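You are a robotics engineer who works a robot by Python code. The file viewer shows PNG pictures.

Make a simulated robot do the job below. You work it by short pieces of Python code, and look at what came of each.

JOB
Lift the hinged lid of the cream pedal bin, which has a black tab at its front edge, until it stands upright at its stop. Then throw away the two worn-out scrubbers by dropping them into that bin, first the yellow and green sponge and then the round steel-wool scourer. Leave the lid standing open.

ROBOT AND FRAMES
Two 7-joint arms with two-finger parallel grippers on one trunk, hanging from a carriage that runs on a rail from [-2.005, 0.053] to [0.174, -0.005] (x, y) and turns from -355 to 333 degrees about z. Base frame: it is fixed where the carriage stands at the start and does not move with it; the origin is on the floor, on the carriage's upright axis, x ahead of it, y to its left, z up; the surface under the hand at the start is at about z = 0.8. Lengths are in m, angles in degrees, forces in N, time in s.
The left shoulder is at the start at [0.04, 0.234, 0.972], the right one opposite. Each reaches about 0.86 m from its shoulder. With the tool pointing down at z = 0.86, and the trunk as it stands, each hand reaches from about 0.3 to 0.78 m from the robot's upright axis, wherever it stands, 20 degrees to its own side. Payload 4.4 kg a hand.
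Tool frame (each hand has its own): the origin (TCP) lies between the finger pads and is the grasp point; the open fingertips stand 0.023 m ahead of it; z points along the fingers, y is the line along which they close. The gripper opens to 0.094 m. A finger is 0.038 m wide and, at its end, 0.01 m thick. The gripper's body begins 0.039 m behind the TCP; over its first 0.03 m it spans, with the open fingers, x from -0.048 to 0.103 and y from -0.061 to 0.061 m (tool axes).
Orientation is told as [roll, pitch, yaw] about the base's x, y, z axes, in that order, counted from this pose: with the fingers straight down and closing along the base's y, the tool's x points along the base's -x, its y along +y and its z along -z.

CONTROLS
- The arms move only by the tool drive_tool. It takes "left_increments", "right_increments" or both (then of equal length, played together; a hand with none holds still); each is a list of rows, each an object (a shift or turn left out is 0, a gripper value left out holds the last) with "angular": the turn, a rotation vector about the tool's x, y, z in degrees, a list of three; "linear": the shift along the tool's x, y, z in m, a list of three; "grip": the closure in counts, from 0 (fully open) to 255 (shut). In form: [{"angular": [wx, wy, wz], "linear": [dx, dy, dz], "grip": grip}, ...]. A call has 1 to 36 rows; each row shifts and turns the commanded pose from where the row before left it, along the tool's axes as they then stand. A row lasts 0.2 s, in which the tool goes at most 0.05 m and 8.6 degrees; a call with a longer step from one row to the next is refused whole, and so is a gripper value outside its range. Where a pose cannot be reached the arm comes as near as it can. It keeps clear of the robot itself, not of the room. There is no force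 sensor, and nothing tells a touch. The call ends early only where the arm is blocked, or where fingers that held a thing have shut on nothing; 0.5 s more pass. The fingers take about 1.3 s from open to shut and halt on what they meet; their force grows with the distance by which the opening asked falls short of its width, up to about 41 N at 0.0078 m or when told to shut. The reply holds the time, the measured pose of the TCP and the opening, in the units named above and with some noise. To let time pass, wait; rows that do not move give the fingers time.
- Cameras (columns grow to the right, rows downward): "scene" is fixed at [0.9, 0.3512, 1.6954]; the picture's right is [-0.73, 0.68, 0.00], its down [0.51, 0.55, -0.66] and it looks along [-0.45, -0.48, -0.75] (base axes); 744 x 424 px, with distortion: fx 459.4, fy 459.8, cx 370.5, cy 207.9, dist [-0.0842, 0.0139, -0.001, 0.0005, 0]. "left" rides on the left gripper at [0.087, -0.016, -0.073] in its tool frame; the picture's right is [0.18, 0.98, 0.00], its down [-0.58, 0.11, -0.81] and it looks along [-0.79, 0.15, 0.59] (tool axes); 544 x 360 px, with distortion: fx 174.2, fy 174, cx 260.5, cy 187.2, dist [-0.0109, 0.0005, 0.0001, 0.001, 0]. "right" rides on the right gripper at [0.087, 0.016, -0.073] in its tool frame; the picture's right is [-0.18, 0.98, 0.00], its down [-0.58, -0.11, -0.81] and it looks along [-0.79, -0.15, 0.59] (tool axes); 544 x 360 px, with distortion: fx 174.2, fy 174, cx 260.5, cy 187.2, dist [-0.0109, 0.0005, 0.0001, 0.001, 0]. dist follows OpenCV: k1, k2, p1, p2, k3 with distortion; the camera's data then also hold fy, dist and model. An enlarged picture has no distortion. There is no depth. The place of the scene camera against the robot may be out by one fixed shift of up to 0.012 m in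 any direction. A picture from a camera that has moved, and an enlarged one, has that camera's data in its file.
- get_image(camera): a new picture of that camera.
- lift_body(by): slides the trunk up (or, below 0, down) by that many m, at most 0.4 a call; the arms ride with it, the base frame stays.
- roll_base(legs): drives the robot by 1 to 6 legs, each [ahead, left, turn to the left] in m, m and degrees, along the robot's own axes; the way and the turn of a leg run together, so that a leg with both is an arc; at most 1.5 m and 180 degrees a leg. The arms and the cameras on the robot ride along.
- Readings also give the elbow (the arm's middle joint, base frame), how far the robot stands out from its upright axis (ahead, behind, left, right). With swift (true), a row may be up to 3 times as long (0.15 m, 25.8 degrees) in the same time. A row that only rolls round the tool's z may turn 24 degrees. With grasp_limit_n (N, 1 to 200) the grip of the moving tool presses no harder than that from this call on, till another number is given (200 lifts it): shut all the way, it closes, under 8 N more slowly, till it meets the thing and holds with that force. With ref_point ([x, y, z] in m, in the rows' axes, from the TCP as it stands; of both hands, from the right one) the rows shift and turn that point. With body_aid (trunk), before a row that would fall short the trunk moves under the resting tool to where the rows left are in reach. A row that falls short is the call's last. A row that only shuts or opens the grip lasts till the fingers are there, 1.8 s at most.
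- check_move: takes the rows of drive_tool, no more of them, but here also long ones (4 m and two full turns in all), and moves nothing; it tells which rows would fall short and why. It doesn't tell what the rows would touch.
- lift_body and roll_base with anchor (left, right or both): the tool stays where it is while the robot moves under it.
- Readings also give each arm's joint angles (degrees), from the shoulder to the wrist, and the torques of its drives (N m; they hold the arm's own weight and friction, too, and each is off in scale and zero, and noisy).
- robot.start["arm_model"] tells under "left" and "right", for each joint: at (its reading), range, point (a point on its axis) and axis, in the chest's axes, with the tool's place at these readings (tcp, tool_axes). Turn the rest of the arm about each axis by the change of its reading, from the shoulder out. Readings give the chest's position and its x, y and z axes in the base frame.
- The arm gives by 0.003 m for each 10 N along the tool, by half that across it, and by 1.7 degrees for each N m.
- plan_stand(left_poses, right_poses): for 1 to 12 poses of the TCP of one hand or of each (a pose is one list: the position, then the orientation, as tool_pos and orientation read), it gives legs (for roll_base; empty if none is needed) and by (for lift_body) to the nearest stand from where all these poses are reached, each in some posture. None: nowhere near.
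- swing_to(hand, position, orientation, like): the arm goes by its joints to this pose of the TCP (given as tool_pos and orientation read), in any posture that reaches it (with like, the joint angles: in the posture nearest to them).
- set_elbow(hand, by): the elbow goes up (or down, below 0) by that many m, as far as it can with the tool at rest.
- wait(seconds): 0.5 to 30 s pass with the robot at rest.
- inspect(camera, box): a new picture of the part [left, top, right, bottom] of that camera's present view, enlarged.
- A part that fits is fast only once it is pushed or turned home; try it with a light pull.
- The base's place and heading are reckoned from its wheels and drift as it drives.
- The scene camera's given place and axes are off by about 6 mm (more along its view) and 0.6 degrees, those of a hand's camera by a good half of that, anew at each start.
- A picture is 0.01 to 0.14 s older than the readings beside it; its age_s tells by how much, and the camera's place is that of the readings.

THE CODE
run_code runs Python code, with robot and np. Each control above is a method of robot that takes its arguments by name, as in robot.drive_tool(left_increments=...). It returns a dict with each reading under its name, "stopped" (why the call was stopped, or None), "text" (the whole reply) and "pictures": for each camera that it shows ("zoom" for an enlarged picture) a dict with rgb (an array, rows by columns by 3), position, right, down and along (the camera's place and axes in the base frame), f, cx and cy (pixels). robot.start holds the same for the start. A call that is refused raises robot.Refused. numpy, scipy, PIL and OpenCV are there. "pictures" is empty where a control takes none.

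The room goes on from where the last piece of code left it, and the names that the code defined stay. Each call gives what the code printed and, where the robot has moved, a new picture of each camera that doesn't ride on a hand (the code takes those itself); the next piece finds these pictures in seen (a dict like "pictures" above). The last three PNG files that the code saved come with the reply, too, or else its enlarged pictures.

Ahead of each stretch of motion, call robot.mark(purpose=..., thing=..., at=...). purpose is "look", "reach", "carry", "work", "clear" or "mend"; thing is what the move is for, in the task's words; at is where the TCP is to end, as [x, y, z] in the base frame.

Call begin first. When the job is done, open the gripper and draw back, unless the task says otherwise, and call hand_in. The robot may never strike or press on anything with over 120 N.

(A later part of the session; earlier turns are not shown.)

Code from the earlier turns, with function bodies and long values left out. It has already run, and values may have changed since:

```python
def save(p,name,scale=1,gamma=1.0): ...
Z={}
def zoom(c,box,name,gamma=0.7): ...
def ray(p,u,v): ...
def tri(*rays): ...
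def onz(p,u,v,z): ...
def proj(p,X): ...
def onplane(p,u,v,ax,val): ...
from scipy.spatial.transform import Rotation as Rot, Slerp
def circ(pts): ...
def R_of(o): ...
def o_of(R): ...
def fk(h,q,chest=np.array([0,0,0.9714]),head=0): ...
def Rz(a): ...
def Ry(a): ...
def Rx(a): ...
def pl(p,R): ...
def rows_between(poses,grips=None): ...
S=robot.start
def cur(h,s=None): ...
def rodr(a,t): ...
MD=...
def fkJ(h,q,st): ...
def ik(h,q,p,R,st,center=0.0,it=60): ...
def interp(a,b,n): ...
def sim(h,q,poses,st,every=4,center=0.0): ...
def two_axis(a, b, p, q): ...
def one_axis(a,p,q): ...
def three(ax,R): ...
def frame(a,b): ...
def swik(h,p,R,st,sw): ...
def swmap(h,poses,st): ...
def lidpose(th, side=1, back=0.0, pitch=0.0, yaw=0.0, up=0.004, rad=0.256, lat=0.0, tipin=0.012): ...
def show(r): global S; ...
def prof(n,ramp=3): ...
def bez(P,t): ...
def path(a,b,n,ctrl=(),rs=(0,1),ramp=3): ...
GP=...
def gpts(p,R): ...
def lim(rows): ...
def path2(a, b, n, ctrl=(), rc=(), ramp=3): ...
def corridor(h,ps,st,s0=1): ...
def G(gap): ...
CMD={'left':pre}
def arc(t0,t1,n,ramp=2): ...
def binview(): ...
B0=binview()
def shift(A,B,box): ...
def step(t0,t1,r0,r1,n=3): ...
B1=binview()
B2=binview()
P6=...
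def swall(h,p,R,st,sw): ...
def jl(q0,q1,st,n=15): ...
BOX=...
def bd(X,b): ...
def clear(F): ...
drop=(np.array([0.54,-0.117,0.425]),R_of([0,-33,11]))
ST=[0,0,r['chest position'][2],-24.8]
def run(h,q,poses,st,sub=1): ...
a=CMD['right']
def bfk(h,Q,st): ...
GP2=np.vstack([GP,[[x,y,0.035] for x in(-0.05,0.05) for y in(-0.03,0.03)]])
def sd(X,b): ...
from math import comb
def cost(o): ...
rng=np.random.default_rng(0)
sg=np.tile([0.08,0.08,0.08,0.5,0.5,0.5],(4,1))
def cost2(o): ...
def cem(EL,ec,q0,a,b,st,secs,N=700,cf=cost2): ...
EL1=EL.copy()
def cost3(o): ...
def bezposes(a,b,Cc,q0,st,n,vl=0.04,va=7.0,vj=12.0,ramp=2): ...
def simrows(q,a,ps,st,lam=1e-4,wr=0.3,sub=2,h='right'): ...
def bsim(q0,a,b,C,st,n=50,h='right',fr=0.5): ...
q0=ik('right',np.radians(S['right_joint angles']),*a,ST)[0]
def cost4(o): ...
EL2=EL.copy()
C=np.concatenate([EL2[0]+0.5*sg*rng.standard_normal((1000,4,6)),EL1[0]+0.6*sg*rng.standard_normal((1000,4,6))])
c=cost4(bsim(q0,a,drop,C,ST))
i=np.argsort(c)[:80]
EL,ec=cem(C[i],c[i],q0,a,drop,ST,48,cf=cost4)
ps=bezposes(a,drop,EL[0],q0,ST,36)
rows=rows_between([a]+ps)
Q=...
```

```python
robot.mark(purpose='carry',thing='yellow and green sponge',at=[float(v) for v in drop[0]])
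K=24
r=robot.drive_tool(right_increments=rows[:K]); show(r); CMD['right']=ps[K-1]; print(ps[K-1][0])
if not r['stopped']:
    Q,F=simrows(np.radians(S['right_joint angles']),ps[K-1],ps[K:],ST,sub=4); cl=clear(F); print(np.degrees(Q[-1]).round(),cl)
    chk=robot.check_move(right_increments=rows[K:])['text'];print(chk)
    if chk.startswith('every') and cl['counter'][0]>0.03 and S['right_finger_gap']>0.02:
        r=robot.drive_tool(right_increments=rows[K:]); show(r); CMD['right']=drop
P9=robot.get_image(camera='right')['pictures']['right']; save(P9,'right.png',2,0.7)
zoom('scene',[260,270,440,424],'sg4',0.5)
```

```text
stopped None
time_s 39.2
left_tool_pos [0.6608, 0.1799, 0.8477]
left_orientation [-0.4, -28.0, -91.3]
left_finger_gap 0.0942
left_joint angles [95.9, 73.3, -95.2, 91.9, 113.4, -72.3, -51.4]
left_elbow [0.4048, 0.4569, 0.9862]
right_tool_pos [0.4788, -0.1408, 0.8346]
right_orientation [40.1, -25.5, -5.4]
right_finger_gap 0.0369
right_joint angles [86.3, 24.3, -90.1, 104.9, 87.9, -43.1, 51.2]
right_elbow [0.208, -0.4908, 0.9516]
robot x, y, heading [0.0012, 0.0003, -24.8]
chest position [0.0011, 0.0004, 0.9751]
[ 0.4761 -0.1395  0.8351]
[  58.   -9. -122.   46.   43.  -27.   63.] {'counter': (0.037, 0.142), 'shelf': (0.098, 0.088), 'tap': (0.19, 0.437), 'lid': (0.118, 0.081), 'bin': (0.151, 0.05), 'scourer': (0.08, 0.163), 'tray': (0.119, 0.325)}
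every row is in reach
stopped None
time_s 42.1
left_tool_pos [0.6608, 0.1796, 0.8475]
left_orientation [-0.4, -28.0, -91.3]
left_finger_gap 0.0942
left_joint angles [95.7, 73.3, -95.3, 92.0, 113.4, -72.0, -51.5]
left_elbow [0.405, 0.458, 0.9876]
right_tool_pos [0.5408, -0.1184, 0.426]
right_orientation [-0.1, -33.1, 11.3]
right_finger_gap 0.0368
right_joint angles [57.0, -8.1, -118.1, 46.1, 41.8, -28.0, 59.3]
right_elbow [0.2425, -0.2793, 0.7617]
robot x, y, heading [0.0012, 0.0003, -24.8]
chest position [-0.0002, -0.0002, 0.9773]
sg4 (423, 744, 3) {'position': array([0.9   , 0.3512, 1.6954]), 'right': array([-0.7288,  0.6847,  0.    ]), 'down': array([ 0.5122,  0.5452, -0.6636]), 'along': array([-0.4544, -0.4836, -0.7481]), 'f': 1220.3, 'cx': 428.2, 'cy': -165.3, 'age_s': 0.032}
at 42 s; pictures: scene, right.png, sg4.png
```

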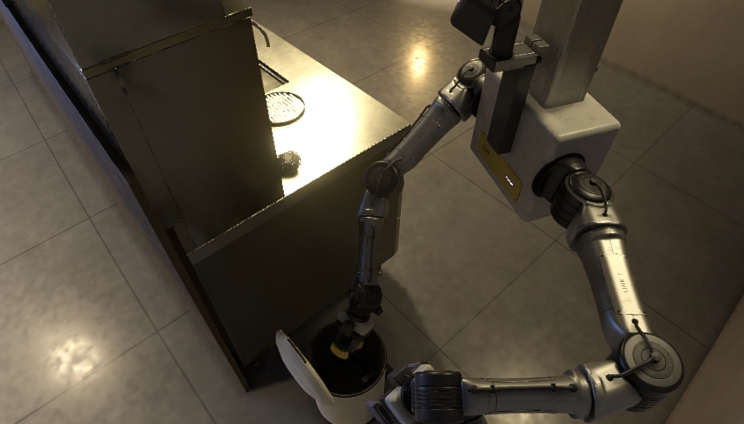

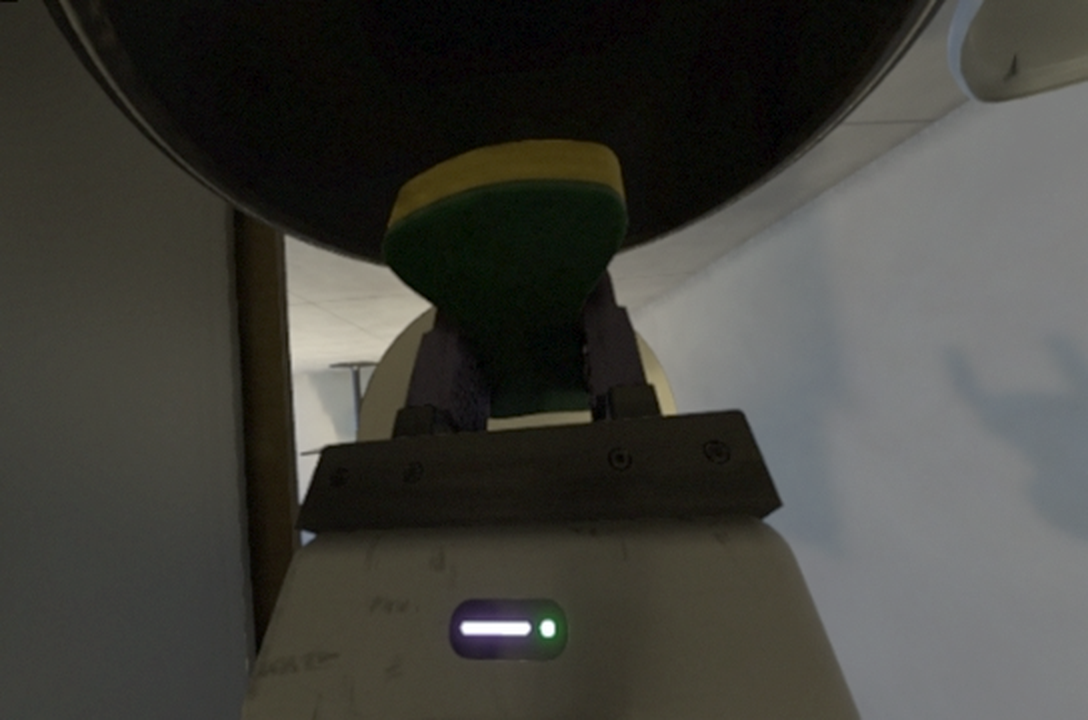

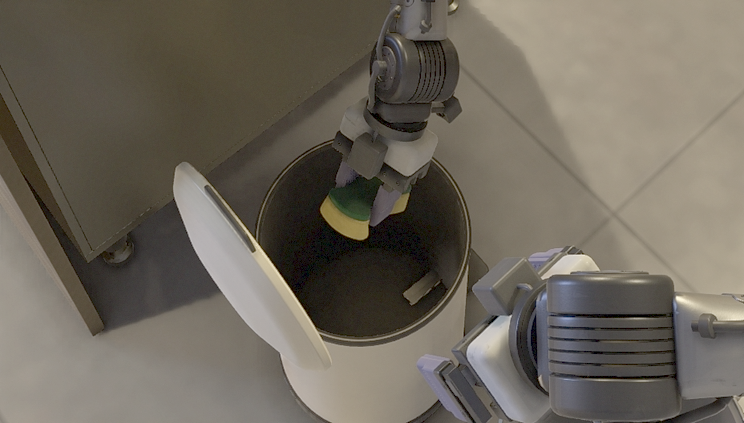

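```python
robot.mark(purpose='clear',thing='yellow and green sponge',at=[float(v) for v in drop[0]])
r=robot.drive_tool(right_increments=[{'grip':0}]); show(r)
P10=robot.get_image(camera='right')['pictures']['right']; save(P10,'right.png',2,0.6)
zoom('scene',[260,270,440,424],'sg5',0.5)
q0=ik('right',np.radians(S['right_joint angles']),*drop,ST)[0]
gsc=(np.array([0.426,-0.477,0.831]),R_of([0,-10,0]))
ov2=(gsc[0]-0.06*gsc[1][:,2],gsc[1])
GP2_full=GP2.copy(); GP2=GP.copy(); BOXF=dict(BOX); BOX.pop('scourer')
def cost5(o): return o['L']+0.2*o['A']+0.03*o['J']+30*np.maximum(0,0.036-o['arm'])+30*np.maximum(0,0.04-o['gr'])+5*np.maximum(0,0.15-o['mg'])
w=Rot.from_matrix(ov2[1]@drop[1].T).as_rotvec()
mu=np.array([[0.53,-0.07,0.65,*w*0.3],[0.42,-0.12,0.98,*w*0.7],[0.40,-0.40,0.98,*w]])
o=bsim(q0,drop,ov2,mu[None],ST);print({k:round(float(v[0]),3) for k,v in o.items() if k!='Q'})
ps=bezposes(drop,ov2,mu,q0,ST,23);rows=rows_between([drop]+ps);print(lim(rows),robot.check_move(right_increments=rows)['text'])
Q,F=simrows(q0,drop,ps+interp(ov2,gsc,3),ST,sub=4)
for i in range(0,len(Q)): 
    cl=clear(F[4*i+3:4*i+4]);print(F[4*i+3][0],np.degrees(Q[i]).round(),F[4*i+3][2][3],cl['counter'],cl['shelf'])
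```

```text
stopped None
time_s 43.2
left_tool_pos [0.6606, 0.1808, 0.8458]
left_orientation [-0.4, -28.0, -91.3]
left_finger_gap 0.0942
left_joint angles [95.7, 73.3, -95.3, 91.9, 113.4, -72.0, -51.5]
left_elbow [0.405, 0.458, 0.9876]
right_tool_pos [0.5405, -0.1185, 0.426]
right_orientation [-0.1, -33.2, 11.0]
right_finger_gap 0.0941
right_joint angles [56.9, -8.1, -117.8, 46.1, 41.3, -28.3, 59.9]
right_elbow [0.2421, -0.2841, 0.7637]
robot x, y, heading [0.0012, 0.0003, -24.8]
chest position [-0.0005, -0.0005, 0.9773]
sg5 (423, 744, 3) {'position': array([0.9   , 0.3512, 1.6954]), 'right': array([-0.7288,  0.6847,  0.    ]), 'down': array([ 0.5122,  0.5452, -0.6636]), 'along': array([-0.4544, -0.4836, -0.7481]), 'f': 1220.3, 'cx': 428.2, 'cy': -165.3, 'age_s': 0.046}
{'err': 0.0, 'arm': -0.008, 'gr': 0.039, 'mg': 0.283, 'L': 0.781, 'A': 0.444, 'J': 2.948, 'Jm': 0.094}
nominal rows 19.912220583349853
(np.float64(0.037018016234240426), np.float64(1.4419422163335947)) every row is in reach
[ 0.5393 -0.1146  0.4373] [  58.   -7. -117.   50.   41.  -31.   61.] [ 0.2473 -0.2901  0.7714] (0.03, 0.182) (0.189, 0.26)
[ 0.5373 -0.1102  0.4634] [  62.   -5. -117.   57.   42.  -35.   63.] [ 0.2541 -0.3059  0.7878] (0.014, 0.188) (0.174, 0.247)
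[ 0.5336 -0.1062  0.4977] [  65.   -3. -115.   65.   43.  -40.   65.] [ 0.2616 -0.3231  0.8095] (-0.002, 0.193) (0.158, 0.233)
[ 0.5287 -0.1039  0.533 ] [  69.   -2. -114.   72.   45.  -45.   66.] [ 0.2676 -0.3383  0.8321] (-0.008, 0.197) (0.147, 0.222)
[ 0.5228 -0.1034  0.5687] [  73.    0. -113.   78.   48.  -49.   67.] [ 0.2721 -0.3522  0.8554] (-0.001, 0.199) (0.139, 0.215)
[ 0.5161 -0.105   0.6047] [  77.    2. -111.   84.   51.  -53.   67.] [ 0.2747 -0.3653  0.8791] (0.017, 0.199) (0.134, 0.212)
[ 0.5087 -0.1087  0.6405] [  80.    3. -110.   89.   55.  -57.   68.] [ 0.2754 -0.378   0.9031] (0.032, 0.196) (0.13, 0.21)
[ 0.5007 -0.1146  0.6761] [  84.    5. -108.   93.   58.  -60.   68.] [ 0.2739 -0.3907  0.927 ] (0.052, 0.195) (0.127, 0.205)
[ 0.4922 -0.123   0.7111] [  87.    7. -106.   97.   63.  -63.   68.] [ 0.27   -0.4038  0.9506] (0.073, 0.194) (0.125, 0.199)
[ 0.4833 -0.134   0.7453] [  91.   10. -104.  100.   67.  -65.   67.] [ 0.2635 -0.4174  0.9734] (0.093, 0.184) (0.124, 0.19)
[ 0.4742 -0.1478  0.7783] [  94.   12. -102.  103.   71.  -68.   66.] [ 0.2543 -0.4317  0.995 ] (0.114, 0.171) (0.125, 0.178)
[ 0.4649 -0.1646  0.8098] [  97.   15. -100.  106.   76.  -70.   64.] [ 0.2422 -0.4468  1.0149] (0.135, 0.157) (0.124, 0.162)
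[ 0.4556 -0.1847  0.8394] [100.  19. -98. 107.  81. -72.  62.] [ 0.2274 -0.4626  1.0325] (0.143, 0.143) (0.123, 0.142)
[ 0.4465 -0.2083  0.8663] [102.  22. -97. 108.  85. -75.  59.] [ 0.2099 -0.479   1.0472] (0.147, 0.125) (0.118, 0.119)
[ 0.4378 -0.2354  0.89  ] [104.  26. -96. 109.  89. -77.  56.] [ 0.1903 -0.4956  1.0584] (0.15, 0.111) (0.11, 0.093)
[ 0.4298 -0.2658  0.9095] [106.  30. -95. 109.  92. -79.  52.] [ 0.1694 -0.5118  1.0658] (0.15, 0.103) (0.097, 0.066)
[ 0.4229 -0.2992  0.9238] [107.  34. -94. 108.  95. -81.  48.] [ 0.148  -0.527   1.0692] (0.15, 0.101) (0.078, 0.044)
[ 0.4174 -0.3346  0.9323] [107.  37. -94. 107.  97. -83.  43.] [ 0.1276 -0.5405  1.0688] (0.149, 0.105) (0.063, 0.041)
[ 0.4135 -0.3712  0.9343] [107.  41. -94. 105.  97. -84.  38.] [ 0.1092 -0.5521  1.0649] (0.148, 0.108) (0.055, 0.045)
[ 0.4116 -0.4075  0.9293] [107.  44. -95. 102.  97. -85.  33.] [ 0.0939 -0.5615  1.0582] (0.145, 0.103) (0.054, 0.046)
[ 0.4118 -0.4421  0.9167] [106.  46. -96.  99.  97. -85.  28.] [ 0.0826 -0.5687  1.0489] (0.143, 0.091) (0.052, 0.046)
[ 0.4138 -0.4666  0.9005] [104.  47. -96.  97.  96. -84.  25.] [ 0.077  -0.5728  1.0396] (0.139, 0.074) (0.049, 0.044)
[ 0.4156 -0.477   0.8901] [103.  48. -97.  96.  95. -83.  23.] [ 0.0757 -0.5743  1.0343] (0.137, 0.064) (0.048, 0.042)
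[ 0.419  -0.477   0.8704] [101.  47. -98.  95.  94. -81.  23.] [ 0.0788 -0.5744  1.0261] (0.133, 0.044) (0.044, 0.038)
[ 0.4225 -0.477   0.8507] [100.  47. -98.  95.  92. -79.  23.] [ 0.0822 -0.574   1.0178] (0.129, 0.025) (0.041, 0.035)
[ 0.426 -0.477  0.831] [ 98.  46. -99.  95.  91. -77.  23.] [ 0.086  -0.5734  1.0093] (0.126, 0.005) (0.037, 0.032)
at 43 s; pictures: scene, right.png, sg5.png
```

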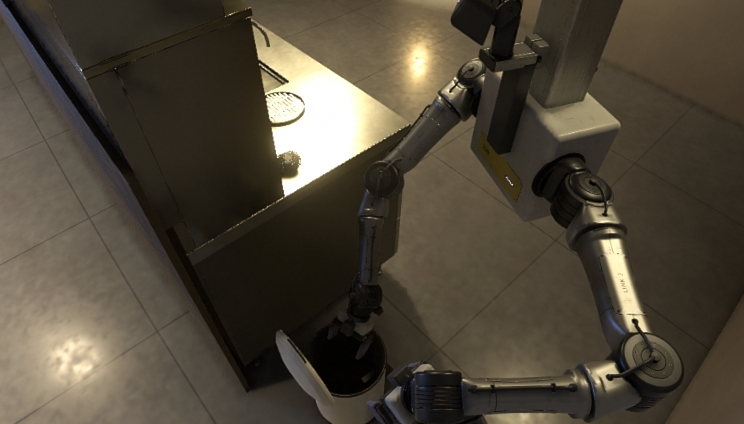

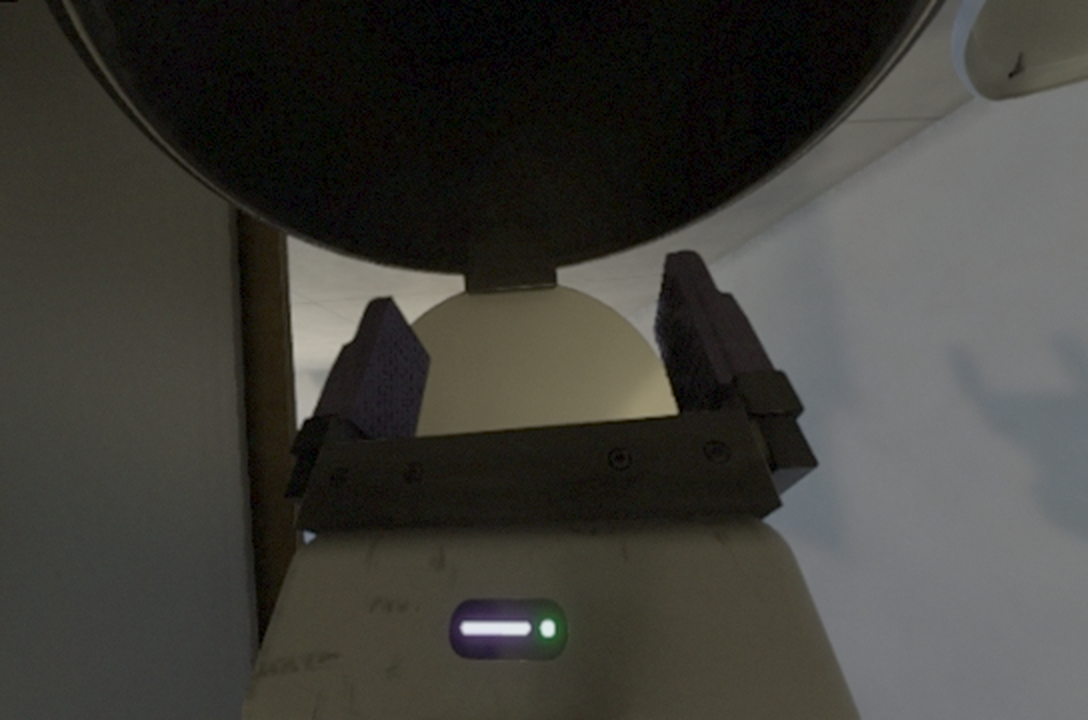

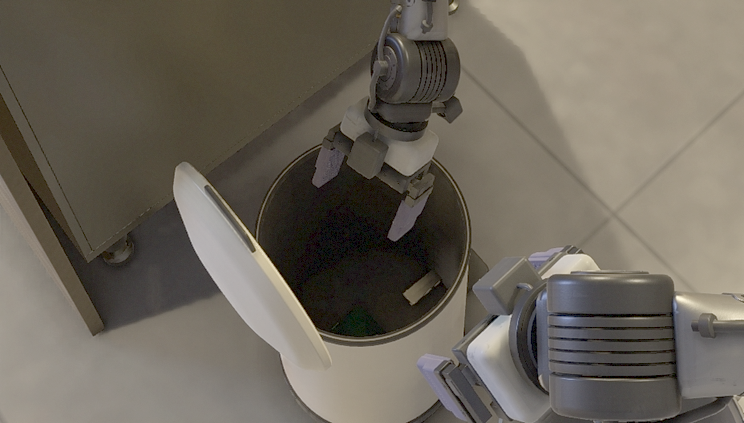

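```python
gsc=(np.array([0.425,-0.477,0.832]),R_of([0,-14,0]))
ov2=(gsc[0]-0.06*gsc[1][:,2],gsc[1])
def cost5(o): return o['L']+0.15*o['A']+0.03*o['J']+30*np.maximum(0,0.036-o['arm'])+30*np.maximum(0,0.046-o['gr'])+5*np.maximum(0,0.12-o['mg'])
C=mu+np.tile([0.04,0.04,0.04,0.25,0.25,0.25],(3,1))*rng.standard_normal((1500,3,6));c=cost5(bsim(q0,drop,ov2,C,ST));i=np.argsort(c)[:80]
EL,ec=cem(C[i],c[i],q0,drop,ov2,ST,25,cf=cost5)
CB=EL[0].copy()
ps=bezposes(drop,ov2,CB,q0,ST,24);rows=rows_between([drop]+ps);print(lim(rows),robot.check_move(right_increments=rows)['text'])
for lam,wr,sub in [(1e-4,0.3,2),(1e-2,1,1),(2.5e-3,0.5,4)]:
    Q,F=simrows(q0,drop,ps,ST,lam,wr,sub);print(np.degrees(Q[-1]).round(),clear(F))
```

```text
41 0.8677370983209162 {'err': 0.0, 'arm': 0.036, 'gr': 0.046, 'mg': 0.228, 'L': 0.715, 'A': 0.446, 'J': 2.867, 'Jm': 0.073}
[ 0.5538 -0.1063  0.4743] [ -3. -27.   9.] [  63.  -10. -117.   51.   52.  -39.   55.] [ 0.265  -0.2806  0.798 ]
[ 0.5606 -0.1042  0.5165] [ -4. -23.   8.] [  68.  -10. -115.   54.   59.  -48.   53.] [ 0.278  -0.2849  0.8258]
[ 0.5613 -0.1087  0.5538] [ -5. -20.   6.] [  72.   -9. -113.   59.   63.  -54.   53.] [ 0.2858 -0.2968  0.8505]
[ 0.5568 -0.118   0.5877] [ -5. -18.   5.] [  76.   -6. -111.   64.   66.  -58.   54.] [ 0.2892 -0.3153  0.8735]
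[ 0.5479 -0.1306  0.6199] [ -4. -17.   4.] [  79.   -3. -110.   71.   68.  -62.   55.] [ 0.2886 -0.3385  0.8957]
[ 0.5354 -0.1456  0.6512] [ -4. -16.   3.] [  82.    1. -108.   78.   70.  -64.   57.] [ 0.2839 -0.3643  0.9174]
[ 0.5202 -0.1621  0.6823] [ -3. -15.   3.] [  86.    5. -107.   84.   72.  -66.   59.] [ 0.2753 -0.391   0.9387]
[ 0.5031 -0.1798  0.7137] [ -3. -15.   2.] [  89.   10. -106.   91.   74.  -68.   60.] [ 0.2631 -0.4174  0.9598]
[ 0.4851 -0.1987  0.7453] [ -2. -15.   2.] [  92.   14. -104.   97.   76.  -70.   60.] [ 0.2476 -0.4426  0.9804]
[ 0.4671 -0.2191  0.7766] [ -2. -15.   2.] [  95.   19. -103.  102.   78.  -72.   60.] [ 0.2288 -0.4664  1.0001]
[ 0.4498 -0.2416  0.8071] [ -2. -15.   1.] [  98.   24. -102.  107.   81.  -74.   59.] [ 0.207  -0.4886  1.0182]
[ 0.4342 -0.2672  0.8356] [ -2. -15.   1.] [ 101.   28. -100.  110.   84.  -75.   57.] [ 0.1824 -0.5092  1.0336]
[ 0.4212 -0.2973  0.8606] [ -2. -15.   1.] [103.  33. -99. 111.  86. -77.  53.] [ 0.1554 -0.5283  1.0448]
[ 0.4117 -0.3336  0.8804] [ -2. -14.   1.] [105.  38. -98. 111.  89. -78.  48.] [ 0.1269 -0.5458  1.0506]
[ 0.4066 -0.378   0.8928] [ -2. -14.   1.] [105.  43. -98. 109.  91. -79.  41.] [ 0.0985 -0.5612  1.0502]
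[ 0.4069 -0.4331  0.8954] [ -1. -14.   0.] [105.  48. -98. 104.  93. -79.  32.] [ 0.0734 -0.5736  1.0433]
nominal rows 18.39104499855404
(np.float64(0.0326715743821444), np.float64(3.669304761059782)) every row is in reach
[104.  50. -98.  99.  94. -78.  24.] {'counter': (0.036, 0.045), 'shelf': (0.064, 0.046), 'tap': (0.137, 0.202), 'lid': (0.11, 0.066), 'bin': (0.157, 0.055), 'tray': (0.166, 0.088)}
[104.  50. -99.  99.  94. -78.  24.] {'counter': (0.037, 0.048), 'shelf': (0.064, 0.046), 'tap': (0.138, 0.202), 'lid': (0.11, 0.065), 'bin': (0.164, 0.061), 'tray': (0.167, 0.088)}
[104.  50. -98.  99.  94. -78.  24.] {'counter': (0.036, 0.045), 'shelf': (0.064, 0.046), 'tap': (0.137, 0.202), 'lid': (0.11, 0.066), 'bin': (0.154, 0.053), 'tray': (0.166, 0.088)}
at 43 s; pictures: scene
```

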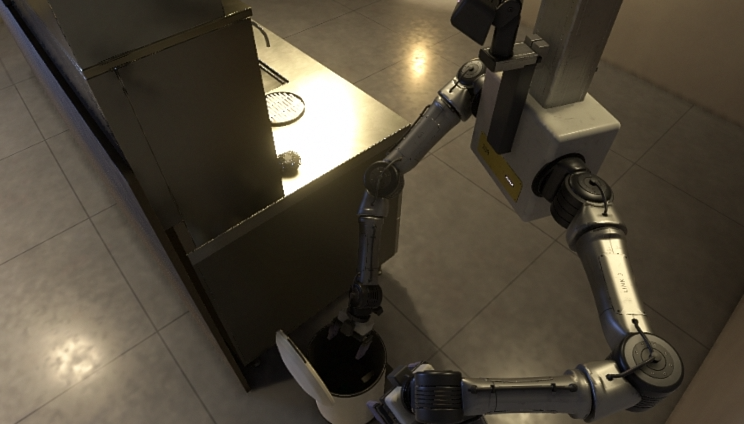

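```python
robot.mark(purpose='reach',thing='round steel-wool scourer',at=[float(v) for v in gsc[0]])
r=robot.drive_tool(right_increments=rows); show(r); CMD['right']=ov2; print(ov2[0])
P11=robot.get_image(camera='right')['pictures']['right']; save(P11,'right.png',2,0.8)
zoom('right',[190,40,330,170],'rsc3',0.9)
zoom('scene',[250,90,360,200],'scr5',0.9)
```

```text
stopped None
time_s 48.6
left_tool_pos [0.6605, 0.1808, 0.8458]
left_orientation [-0.4, -28.0, -91.3]
left_finger_gap 0.0942
left_joint angles [94.8, 73.4, -94.2, 92.0, 113.1, -72.2, -51.4]
left_elbow [0.4028, 0.4566, 0.987]
right_tool_pos [0.4123, -0.4769, 0.8895]
right_orientation [0.0, -14.0, 0.0]
right_finger_gap 0.0941
right_joint angles [103.7, 49.8, -98.1, 98.7, 93.4, -78.3, 24.2]
right_elbow [0.0636, -0.5774, 1.0345]
robot x, y, heading [0.0012, 0.0002, -24.8]
chest position [-0.0005, -0.0005, 0.9778]
[ 0.4105 -0.477   0.8902]
rsc3 (358, 544, 3) {'position': array([ 0.3098, -0.4594,  0.94  ]), 'right': array([0.1792, 0.9828, 0.0441]), 'down': array([ 0.3684, -0.1086,  0.9234]), 'along': array([ 0.9122, -0.1492, -0.3815]), 'f': 474.2, 'cx': 273.9, 'cy': 405.3, 'age_s': 0.024}
scr5 (423, 744, 3) {'position': array([0.9   , 0.3512, 1.6954]), 'right': array([-0.7288,  0.6847,  0.    ]), 'down': array([ 0.5122,  0.5452, -0.6636]), 'along': array([-0.4544, -0.4836, -0.7481]), 'f': 1749.4, 'cx': 623.8, 'cy': 453.2, 'age_s': 0.034}
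at 49 s; pictures: scene, right.png, rsc3.png, scr5.png
```

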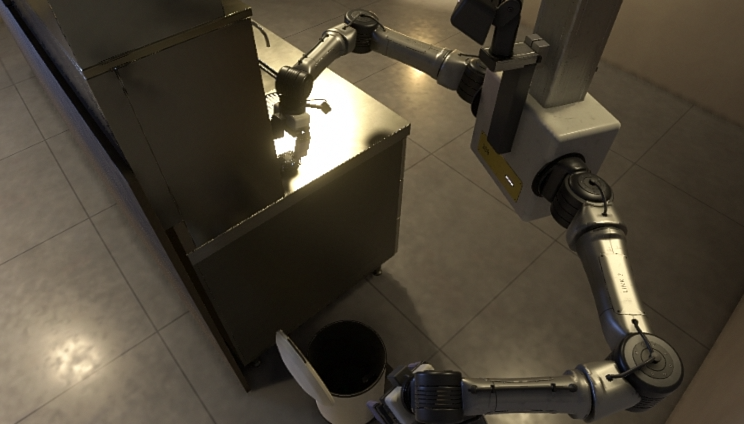

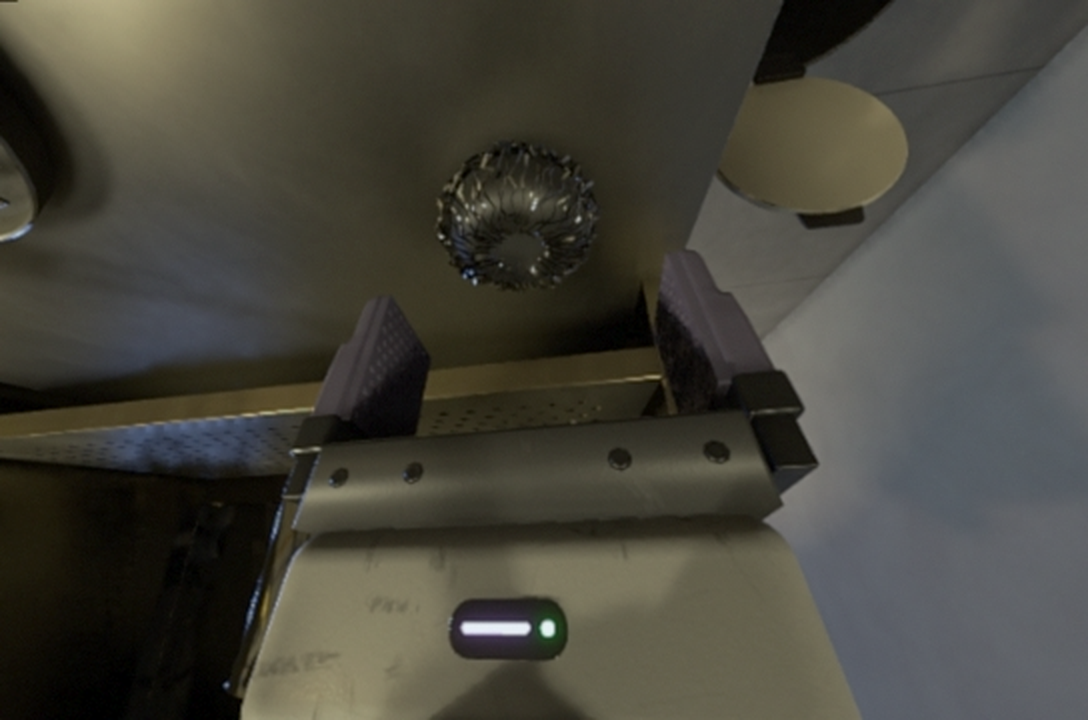

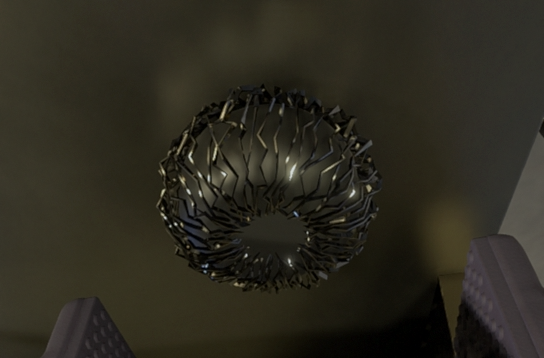

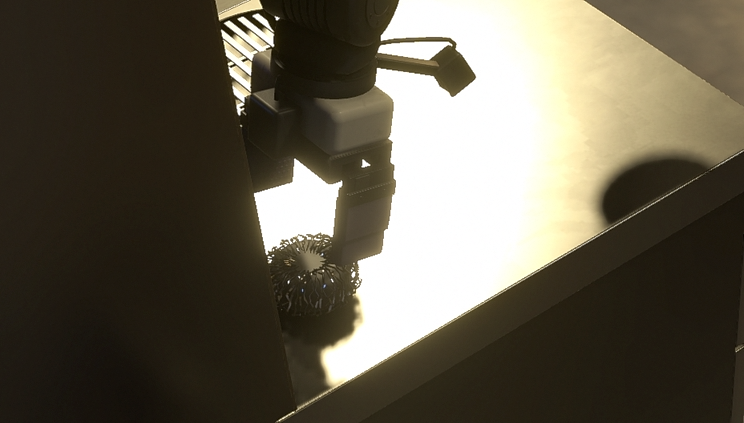

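```python
top=tri(ray(Z['rsc3'],274,238),ray(Z['rscr'],279,272),ray(P6,264,204.5)); print(top,onz(Z['rsc3'],269,188,0.815))
t=onz(Z['rsc3'],274,238,0.832); print(t)
assert np.linalg.norm(t[:2]-[0.429,-0.477])<0.01
gsc=(np.array([t[0]-0.005,t[1]-0.001,0.8315]),R_of([0,-14,0]))
robot.mark(purpose='reach',thing='round steel-wool scourer',at=[float(v) for v in gsc[0]])
ps=path(ov2,gsc,5,ramp=2)
r=robot.drive_tool(right_increments=rows_between([ov2]+ps)+[{'grip':255}],grasp_limit_n=15); show(r); CMD['right']=gsc
P12=robot.get_image(camera='right')['pictures']['right']; save(P12,'right.png',2,0.8)
zoom('scene',[250,90,360,200],'scr6',0.9)
```

```text
(array([ 0.4305, -0.4768,  0.8302]), [0.0006, 0.0006, 0.0005]) [ 0.4249 -0.4764  0.815 ]
[ 0.4293 -0.4763  0.832 ]
stopped None
time_s 52.3
left_tool_pos [0.6606, 0.1809, 0.8458]
left_orientation [-0.4, -28.0, -91.3]
left_finger_gap 0.0942
left_joint angles [94.9, 73.4, -94.2, 91.9, 113.1, -72.4, -51.3]
left_elbow [0.4063, 0.4567, 0.9865]
right_tool_pos [0.4259, -0.4776, 0.8318]
right_orientation [-0.1, -14.0, 0.0]
right_finger_gap 0.0685
right_joint angles [99.2, 48.1, -101.0, 97.0, 89.7, -72.3, 24.5]
right_elbow [0.0766, -0.5801, 1.0133]
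robot x, y, heading [0.0012, 0.0003, -24.8]
chest position [-0.0003, -0.0001, 0.9753]
scr6 (423, 744, 3) {'position': array([0.9   , 0.3512, 1.6954]), 'right': array([-0.7288,  0.6847,  0.    ]), 'down': array([ 0.5122,  0.5452, -0.6636]), 'along': array([-0.4544, -0.4836, -0.7481]), 'f': 1749.4, 'cx': 623.8, 'cy': 453.2, 'age_s': 0.043}
at 52 s; pictures: scene, right.png, scr6.png
```

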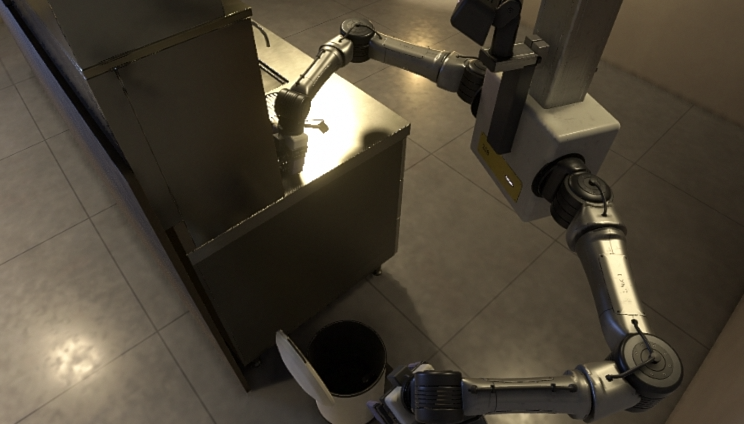

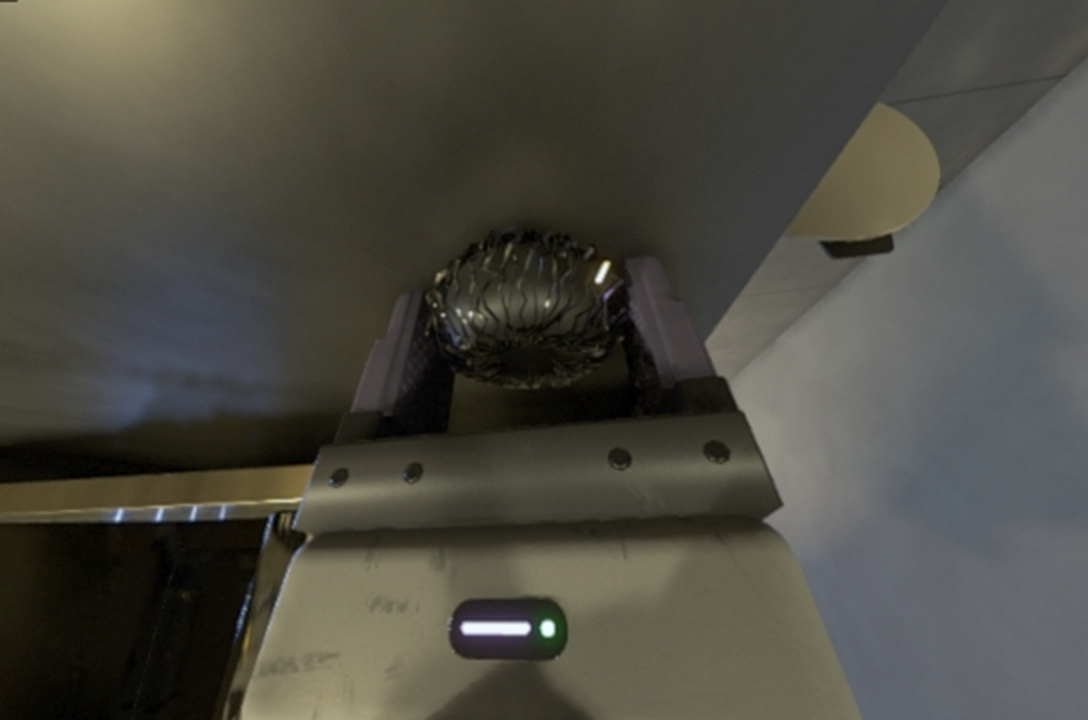

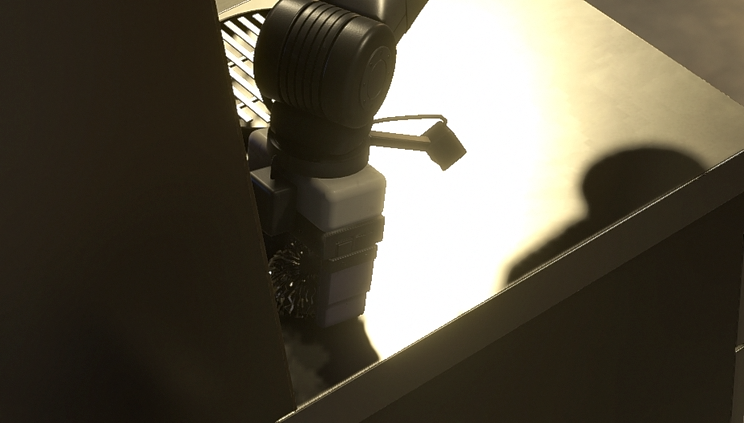

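```python
qd=q0.copy()
back=[drop]+bezposes(drop,ov2,CB,qd,ST,22)
seq=back[::-1]
# round the corner above the scourer
lift=[(gsc[0]+(ov2[0]-gsc[0])*s+np.array([0,dy,0]),gsc[1]) for s,dy in [(0.12,0),(0.38,0.001),(0.70,0.008),(0.96,0.028)]]
ps=lift+seq[3:]
print([p[0].round(3).tolist() for p in ps[:7]])
rows=rows_between([gsc]+ps);chk=robot.check_move(right_increments=rows)['text'];print(lim(rows),chk)
Q,F=simrows(np.radians(S['right_joint angles']),gsc,ps,ST,2.5e-3,0.5,4);cl=clear(F[12:]);print(np.degrees(Q[-1]).round(),cl)
if chk.startswith('every') and cl['counter'][0]>0.03 and min(cl['shelf'])>0.035:
    robot.mark(purpose='carry',thing='round steel-wool scourer',at=[float(v) for v in drop[0]])
    r=robot.drive_tool(right_increments=rows); show(r); CMD['right']=drop
    P13=robot.get_image(camera='right')['pictures']['right']; save(P13,'right.png',2,0.6)
    zoom('scene',[260,270,440,424],'sg6',0.5)
```

```text
nominal rows 18.39104499855404
[[0.423, -0.477, 0.839], [0.419, -0.476, 0.854], [0.415, -0.469, 0.873], [0.411, -0.449, 0.888], [0.406, -0.4, 0.895], [0.408, -0.365, 0.89], [0.412, -0.331, 0.879]]
(np.float64(0.049882822296777846), np.float64(3.9947816707258346)) every row is in reach
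[  57.   -8. -119.   46.   42.  -28.   60.] {'counter': (0.037, 0.046), 'shelf': (0.06, 0.046), 'tap': (0.14, 0.215), 'lid': (0.11, 0.066), 'bin': (0.151, 0.05), 'tray': (0.167, 0.094)}
stopped None
time_s 57.7
left_tool_pos [0.6607, 0.1809, 0.8459]
left_orientation [-0.4, -28.0, -91.3]
left_finger_gap 0.0942
left_joint angles [94.8, 73.4, -94.2, 91.9, 113.1, -72.2, -51.4]
left_elbow [0.4051, 0.4592, 0.9864]
right_tool_pos [0.5425, -0.1204, 0.4241]
right_orientation [0.2, -33.1, 11.0]
right_finger_gap 0.0461
right_joint angles [56.9, -8.0, -117.7, 45.6, 42.5, -27.6, 58.5]
right_elbow [0.2422, -0.2802, 0.7638]
robot x, y, heading [0.0012, 0.0003, -24.8]
chest position [0.0006, -0.0011, 0.9775]
sg6 (423, 744, 3) {'position': array([0.9   , 0.3512, 1.6954]), 'right': array([-0.7288,  0.6847,  0.    ]), 'down': array([ 0.5122,  0.5452, -0.6636]), 'along': array([-0.4544, -0.4836, -0.7481]), 'f': 1220.3, 'cx': 428.2, 'cy': -165.3, 'age_s': 0.031}
at 58 s; pictures: scene, right.png, sg6.png
```

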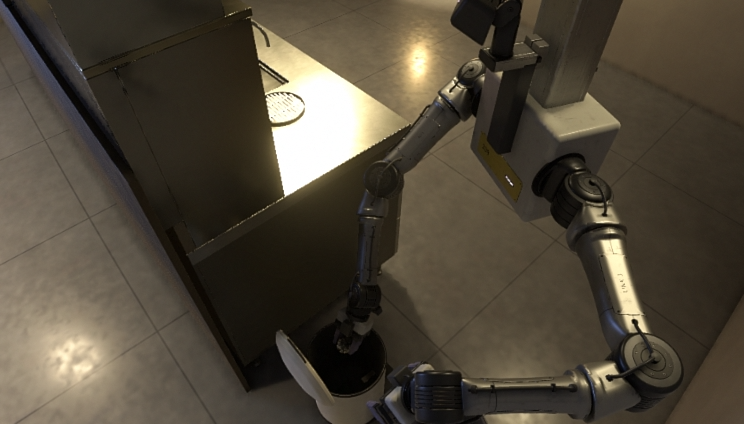

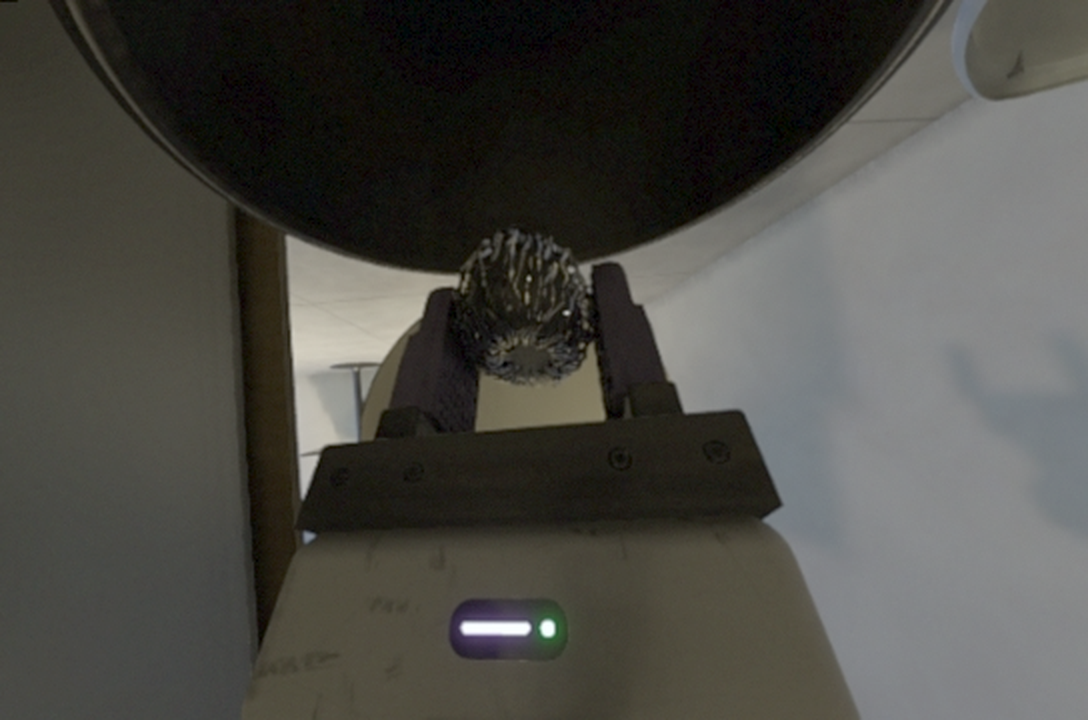

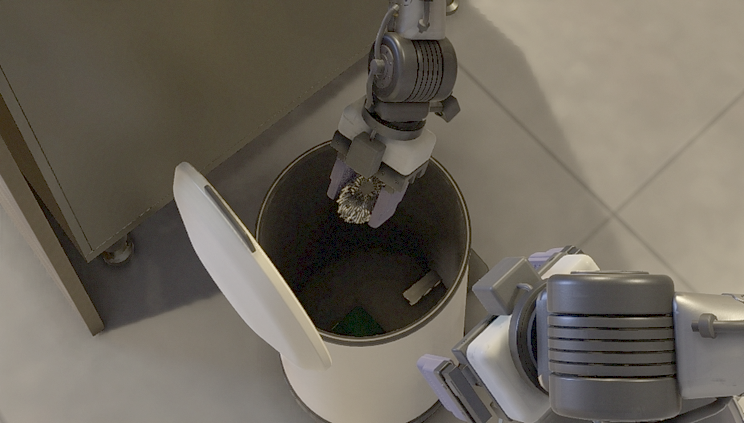

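```python
q0=ik('right',np.radians(S['right_joint angles']),*drop,ST)[0]
end=(np.array([0.49,-0.15,0.78]),R_of([0,0,5]))
w=Rot.from_matrix(end[1]@drop[1].T).as_rotvec()
mu=np.array([[0.58,-0.08,0.54,*w*0.45],[0.55,-0.11,0.66,*w*0.75]])
C=mu+np.tile([0.03,0.03,0.03,0.15,0.15,0.15],(2,1))*rng.standard_normal((800,2,6));c=cost5(bsim(q0,drop,end,C,ST));i=np.argsort(c)[:80]
EL,ec=cem(C[i],c[i],q0,drop,end,ST,10,cf=cost5)
ps=bezposes(drop,end,EL[0],q0,ST,13);rows=[{'grip':0}]+rows_between([drop]+ps)
chk=robot.check_move(right_increments=rows)['text'];Q,F=simrows(q0,drop,ps,ST,2.5e-3,0.5,4);cl=clear(F);print(lim(rows[1:]),chk,cl)
if chk.startswith('every') and cl['counter'][0]>0.03 and cl['lid'][1]>0.04:
    robot.mark(purpose='clear',thing='round steel-wool scourer',at=[float(v) for v in end[0]])
    r=robot.drive_tool(right_increments=rows); show(r); CMD['right']=end
    P14=robot.get_image(camera='right')['pictures']['right']; save(P14,'right.png',2,0.6)
    zoom('scene',[260,270,440,424],'sg7',0.5)
    zoom('right',[190,0,340,100],'rin',0.45)
```

```text
14 0.5074555248442608 {'err': 0.0, 'arm': 0.036, 'gr': 0.08, 'mg': 0.235, 'L': 0.364, 'A': 0.593, 'J': 1.83, 'Jm': 0.069}
[ 0.5394 -0.1139  0.4435] [ -0. -27.  10.] [  60.   -9. -118.   49.   52.  -35.   53.] [ 0.2541 -0.2834  0.7801]
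[ 0.5389 -0.1115  0.4612] [ -1. -23.   9.] [  62.   -9. -116.   50.   59.  -40.   49.] [ 0.2618 -0.2839  0.7933]
[ 0.5384 -0.1099  0.4783] [ -1. -18.   8.] [  64.   -9. -115.   51.   64.  -46.   46.] [ 0.2679 -0.284   0.8046]
[ 0.5378 -0.1088  0.495 ] [ -1. -15.   8.] [  66.  -10. -114.   52.   68.  -50.   44.] [ 0.2731 -0.2847  0.8151]
[ 0.537  -0.1085  0.5117] [ -1. -12.   7.] [  67.  -10. -113.   53.   72.  -54.   43.] [ 0.2774 -0.2865  0.8252]
[ 0.5359 -0.1088  0.5285] [-2. -9.  6.] [  69.   -9. -112.   55.   74.  -58.   42.] [ 0.2812 -0.2898  0.8352]
[ 0.5346 -0.1098  0.5457] [-2. -7.  6.] [  71.   -9. -111.   56.   76.  -61.   42.] [ 0.2844 -0.2946  0.8456]
[ 0.5328 -0.1113  0.5635] [-1. -6.  6.] [  73.   -8. -110.   58.   78.  -63.   43.] [ 0.287  -0.3011  0.8563]
[ 0.5306 -0.1135  0.5822] [-1. -4.  6.] [  74.   -7. -109.   61.   80.  -66.   43.] [ 0.289  -0.309   0.8677]
[ 0.5279 -0.1164  0.602 ] [-1. -4.  5.] [  76.   -6. -108.   64.   81.  -68.   44.] [ 0.2903 -0.3182  0.8798]
[ 0.5245 -0.1198  0.6231] [-1. -3.  5.] [  78.   -4. -107.   67.   82.  -70.   45.] [ 0.2909 -0.3284  0.8928]
[ 0.5204 -0.1238  0.6458] [-1. -2.  5.] [  81.   -3. -106.   70.   84.  -72.   45.] [ 0.2906 -0.3395  0.9067]
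[ 0.5156 -0.1284  0.6704] [-1. -2.  5.] [  83.   -1. -104.   73.   85.  -74.   46.] [ 0.2895 -0.351   0.9216]
[ 0.5099 -0.1336  0.697 ] [-0. -1.  5.] [  85.    1. -103.   77.   87.  -76.   47.] [ 0.2873 -0.3628  0.9377]
[ 0.5033 -0.1393  0.726 ] [-0. -1.  5.] [  88.    3. -102.   80.   89.  -78.   48.] [ 0.2841 -0.3745  0.955 ]
[ 0.4957 -0.1455  0.7575] [-0. -0.  5.] [  90.    5. -100.   83.   91.  -80.   49.] [ 0.2797 -0.386   0.9736]
nominal rows 10.70152566628833
(np.float64(0.037402323746098996), np.float64(5.842363526057303)) every row is in reach {'counter': (0.036, 0.171), 'shelf': (0.098, 0.178), 'tap': (0.282, 0.526), 'lid': (0.104, 0.08), 'bin': (0.153, 0.052), 'tray': (0.207, 0.399)}
stopped None
time_s 61.9
left_tool_pos [0.6608, 0.1809, 0.8455]
left_orientation [-0.4, -28.0, -91.3]
left_finger_gap 0.0942
left_joint angles [94.2, 73.4, -94.5, 92.0, 113.0, -71.4, -51.7]
left_elbow [0.4051, 0.457, 0.9935]
right_tool_pos [0.4912, -0.1514, 0.7799]
right_orientation [-0.1, -0.2, 4.9]
right_finger_gap 0.094
right_joint angles [92.3, 5.8, -99.9, 85.1, 93.0, -80.5, 49.2]
right_elbow [0.2754, -0.3961, 0.9936]
robot x, y, heading [0.0012, 0.0002, -24.8]
chest position [0.0012, 0.0001, 0.9841]
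sg7 (423, 744, 3) {'position': array([0.9   , 0.3512, 1.6954]), 'right': array([-0.7288,  0.6847,  0.    ]), 'down': array([ 0.5122,  0.5452, -0.6636]), 'along': array([-0.4544, -0.4836, -0.7481]), 'f': 1220.3, 'cx': 428.2, 'cy': -165.3, 'age_s': 0.038}
rin (358, 544, 3) {'position': array([ 0.4028, -0.1408,  0.8523]), 'right': array([ 0.1007,  0.9949, -0.001 ]), 'down': array([ 0.5859, -0.0585,  0.8083]), 'along': array([ 0.8041, -0.0819, -0.5888]), 'f': 608.0, 'cx': 257.1, 'cy': 663.7, 'age_s': 0.028}
at 62 s; pictures: scene, right.png, sg7.png, rin.png
```

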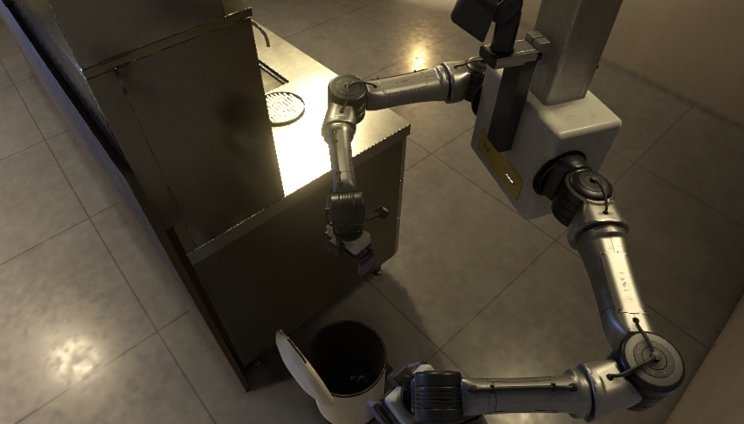

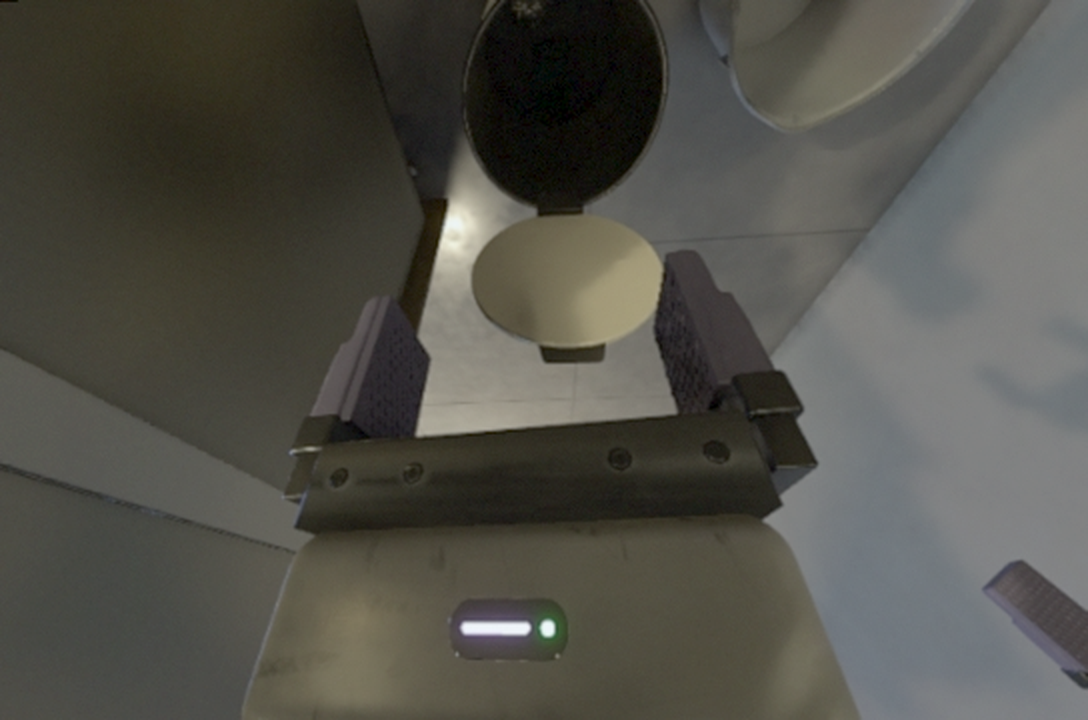

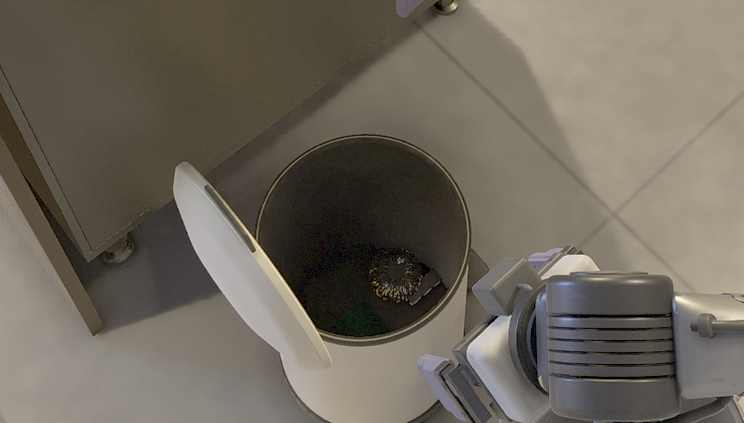

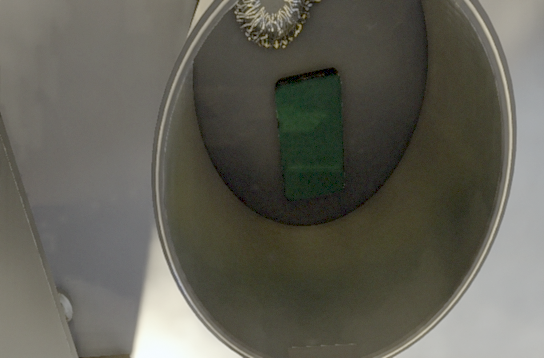

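```python
B3=binview()
print('rim vs start',shift(B0,B3,(330,20,480,70)))
print('lid vs free-standing',shift(B1,B3,(95,60,145,125)),'lid vs pressed on stop',shift(B2,B3,(95,60,135,115)))
save(np.hstack([B['rgb'][40:200,70:230] for B in (B1,B2,B3)]),'cmp.png',2.5,0.5)
```

```text
rim vs start (0.936, array([-1.8493,  0.8246], dtype=float32))
lid vs free-standing (0.988, array([-3.2965,  4.8114], dtype=float32)) lid vs pressed on stop (0.995, array([ 1.1086, -0.1473], dtype=float32))
at 62 s; pictures: cmp.png
```

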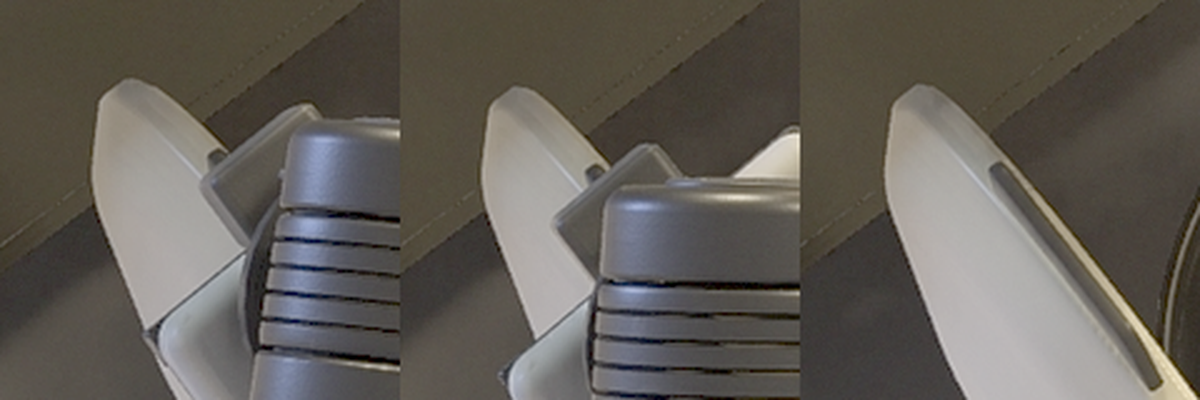

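Request:
hand_in()

```text
Handed in.
```

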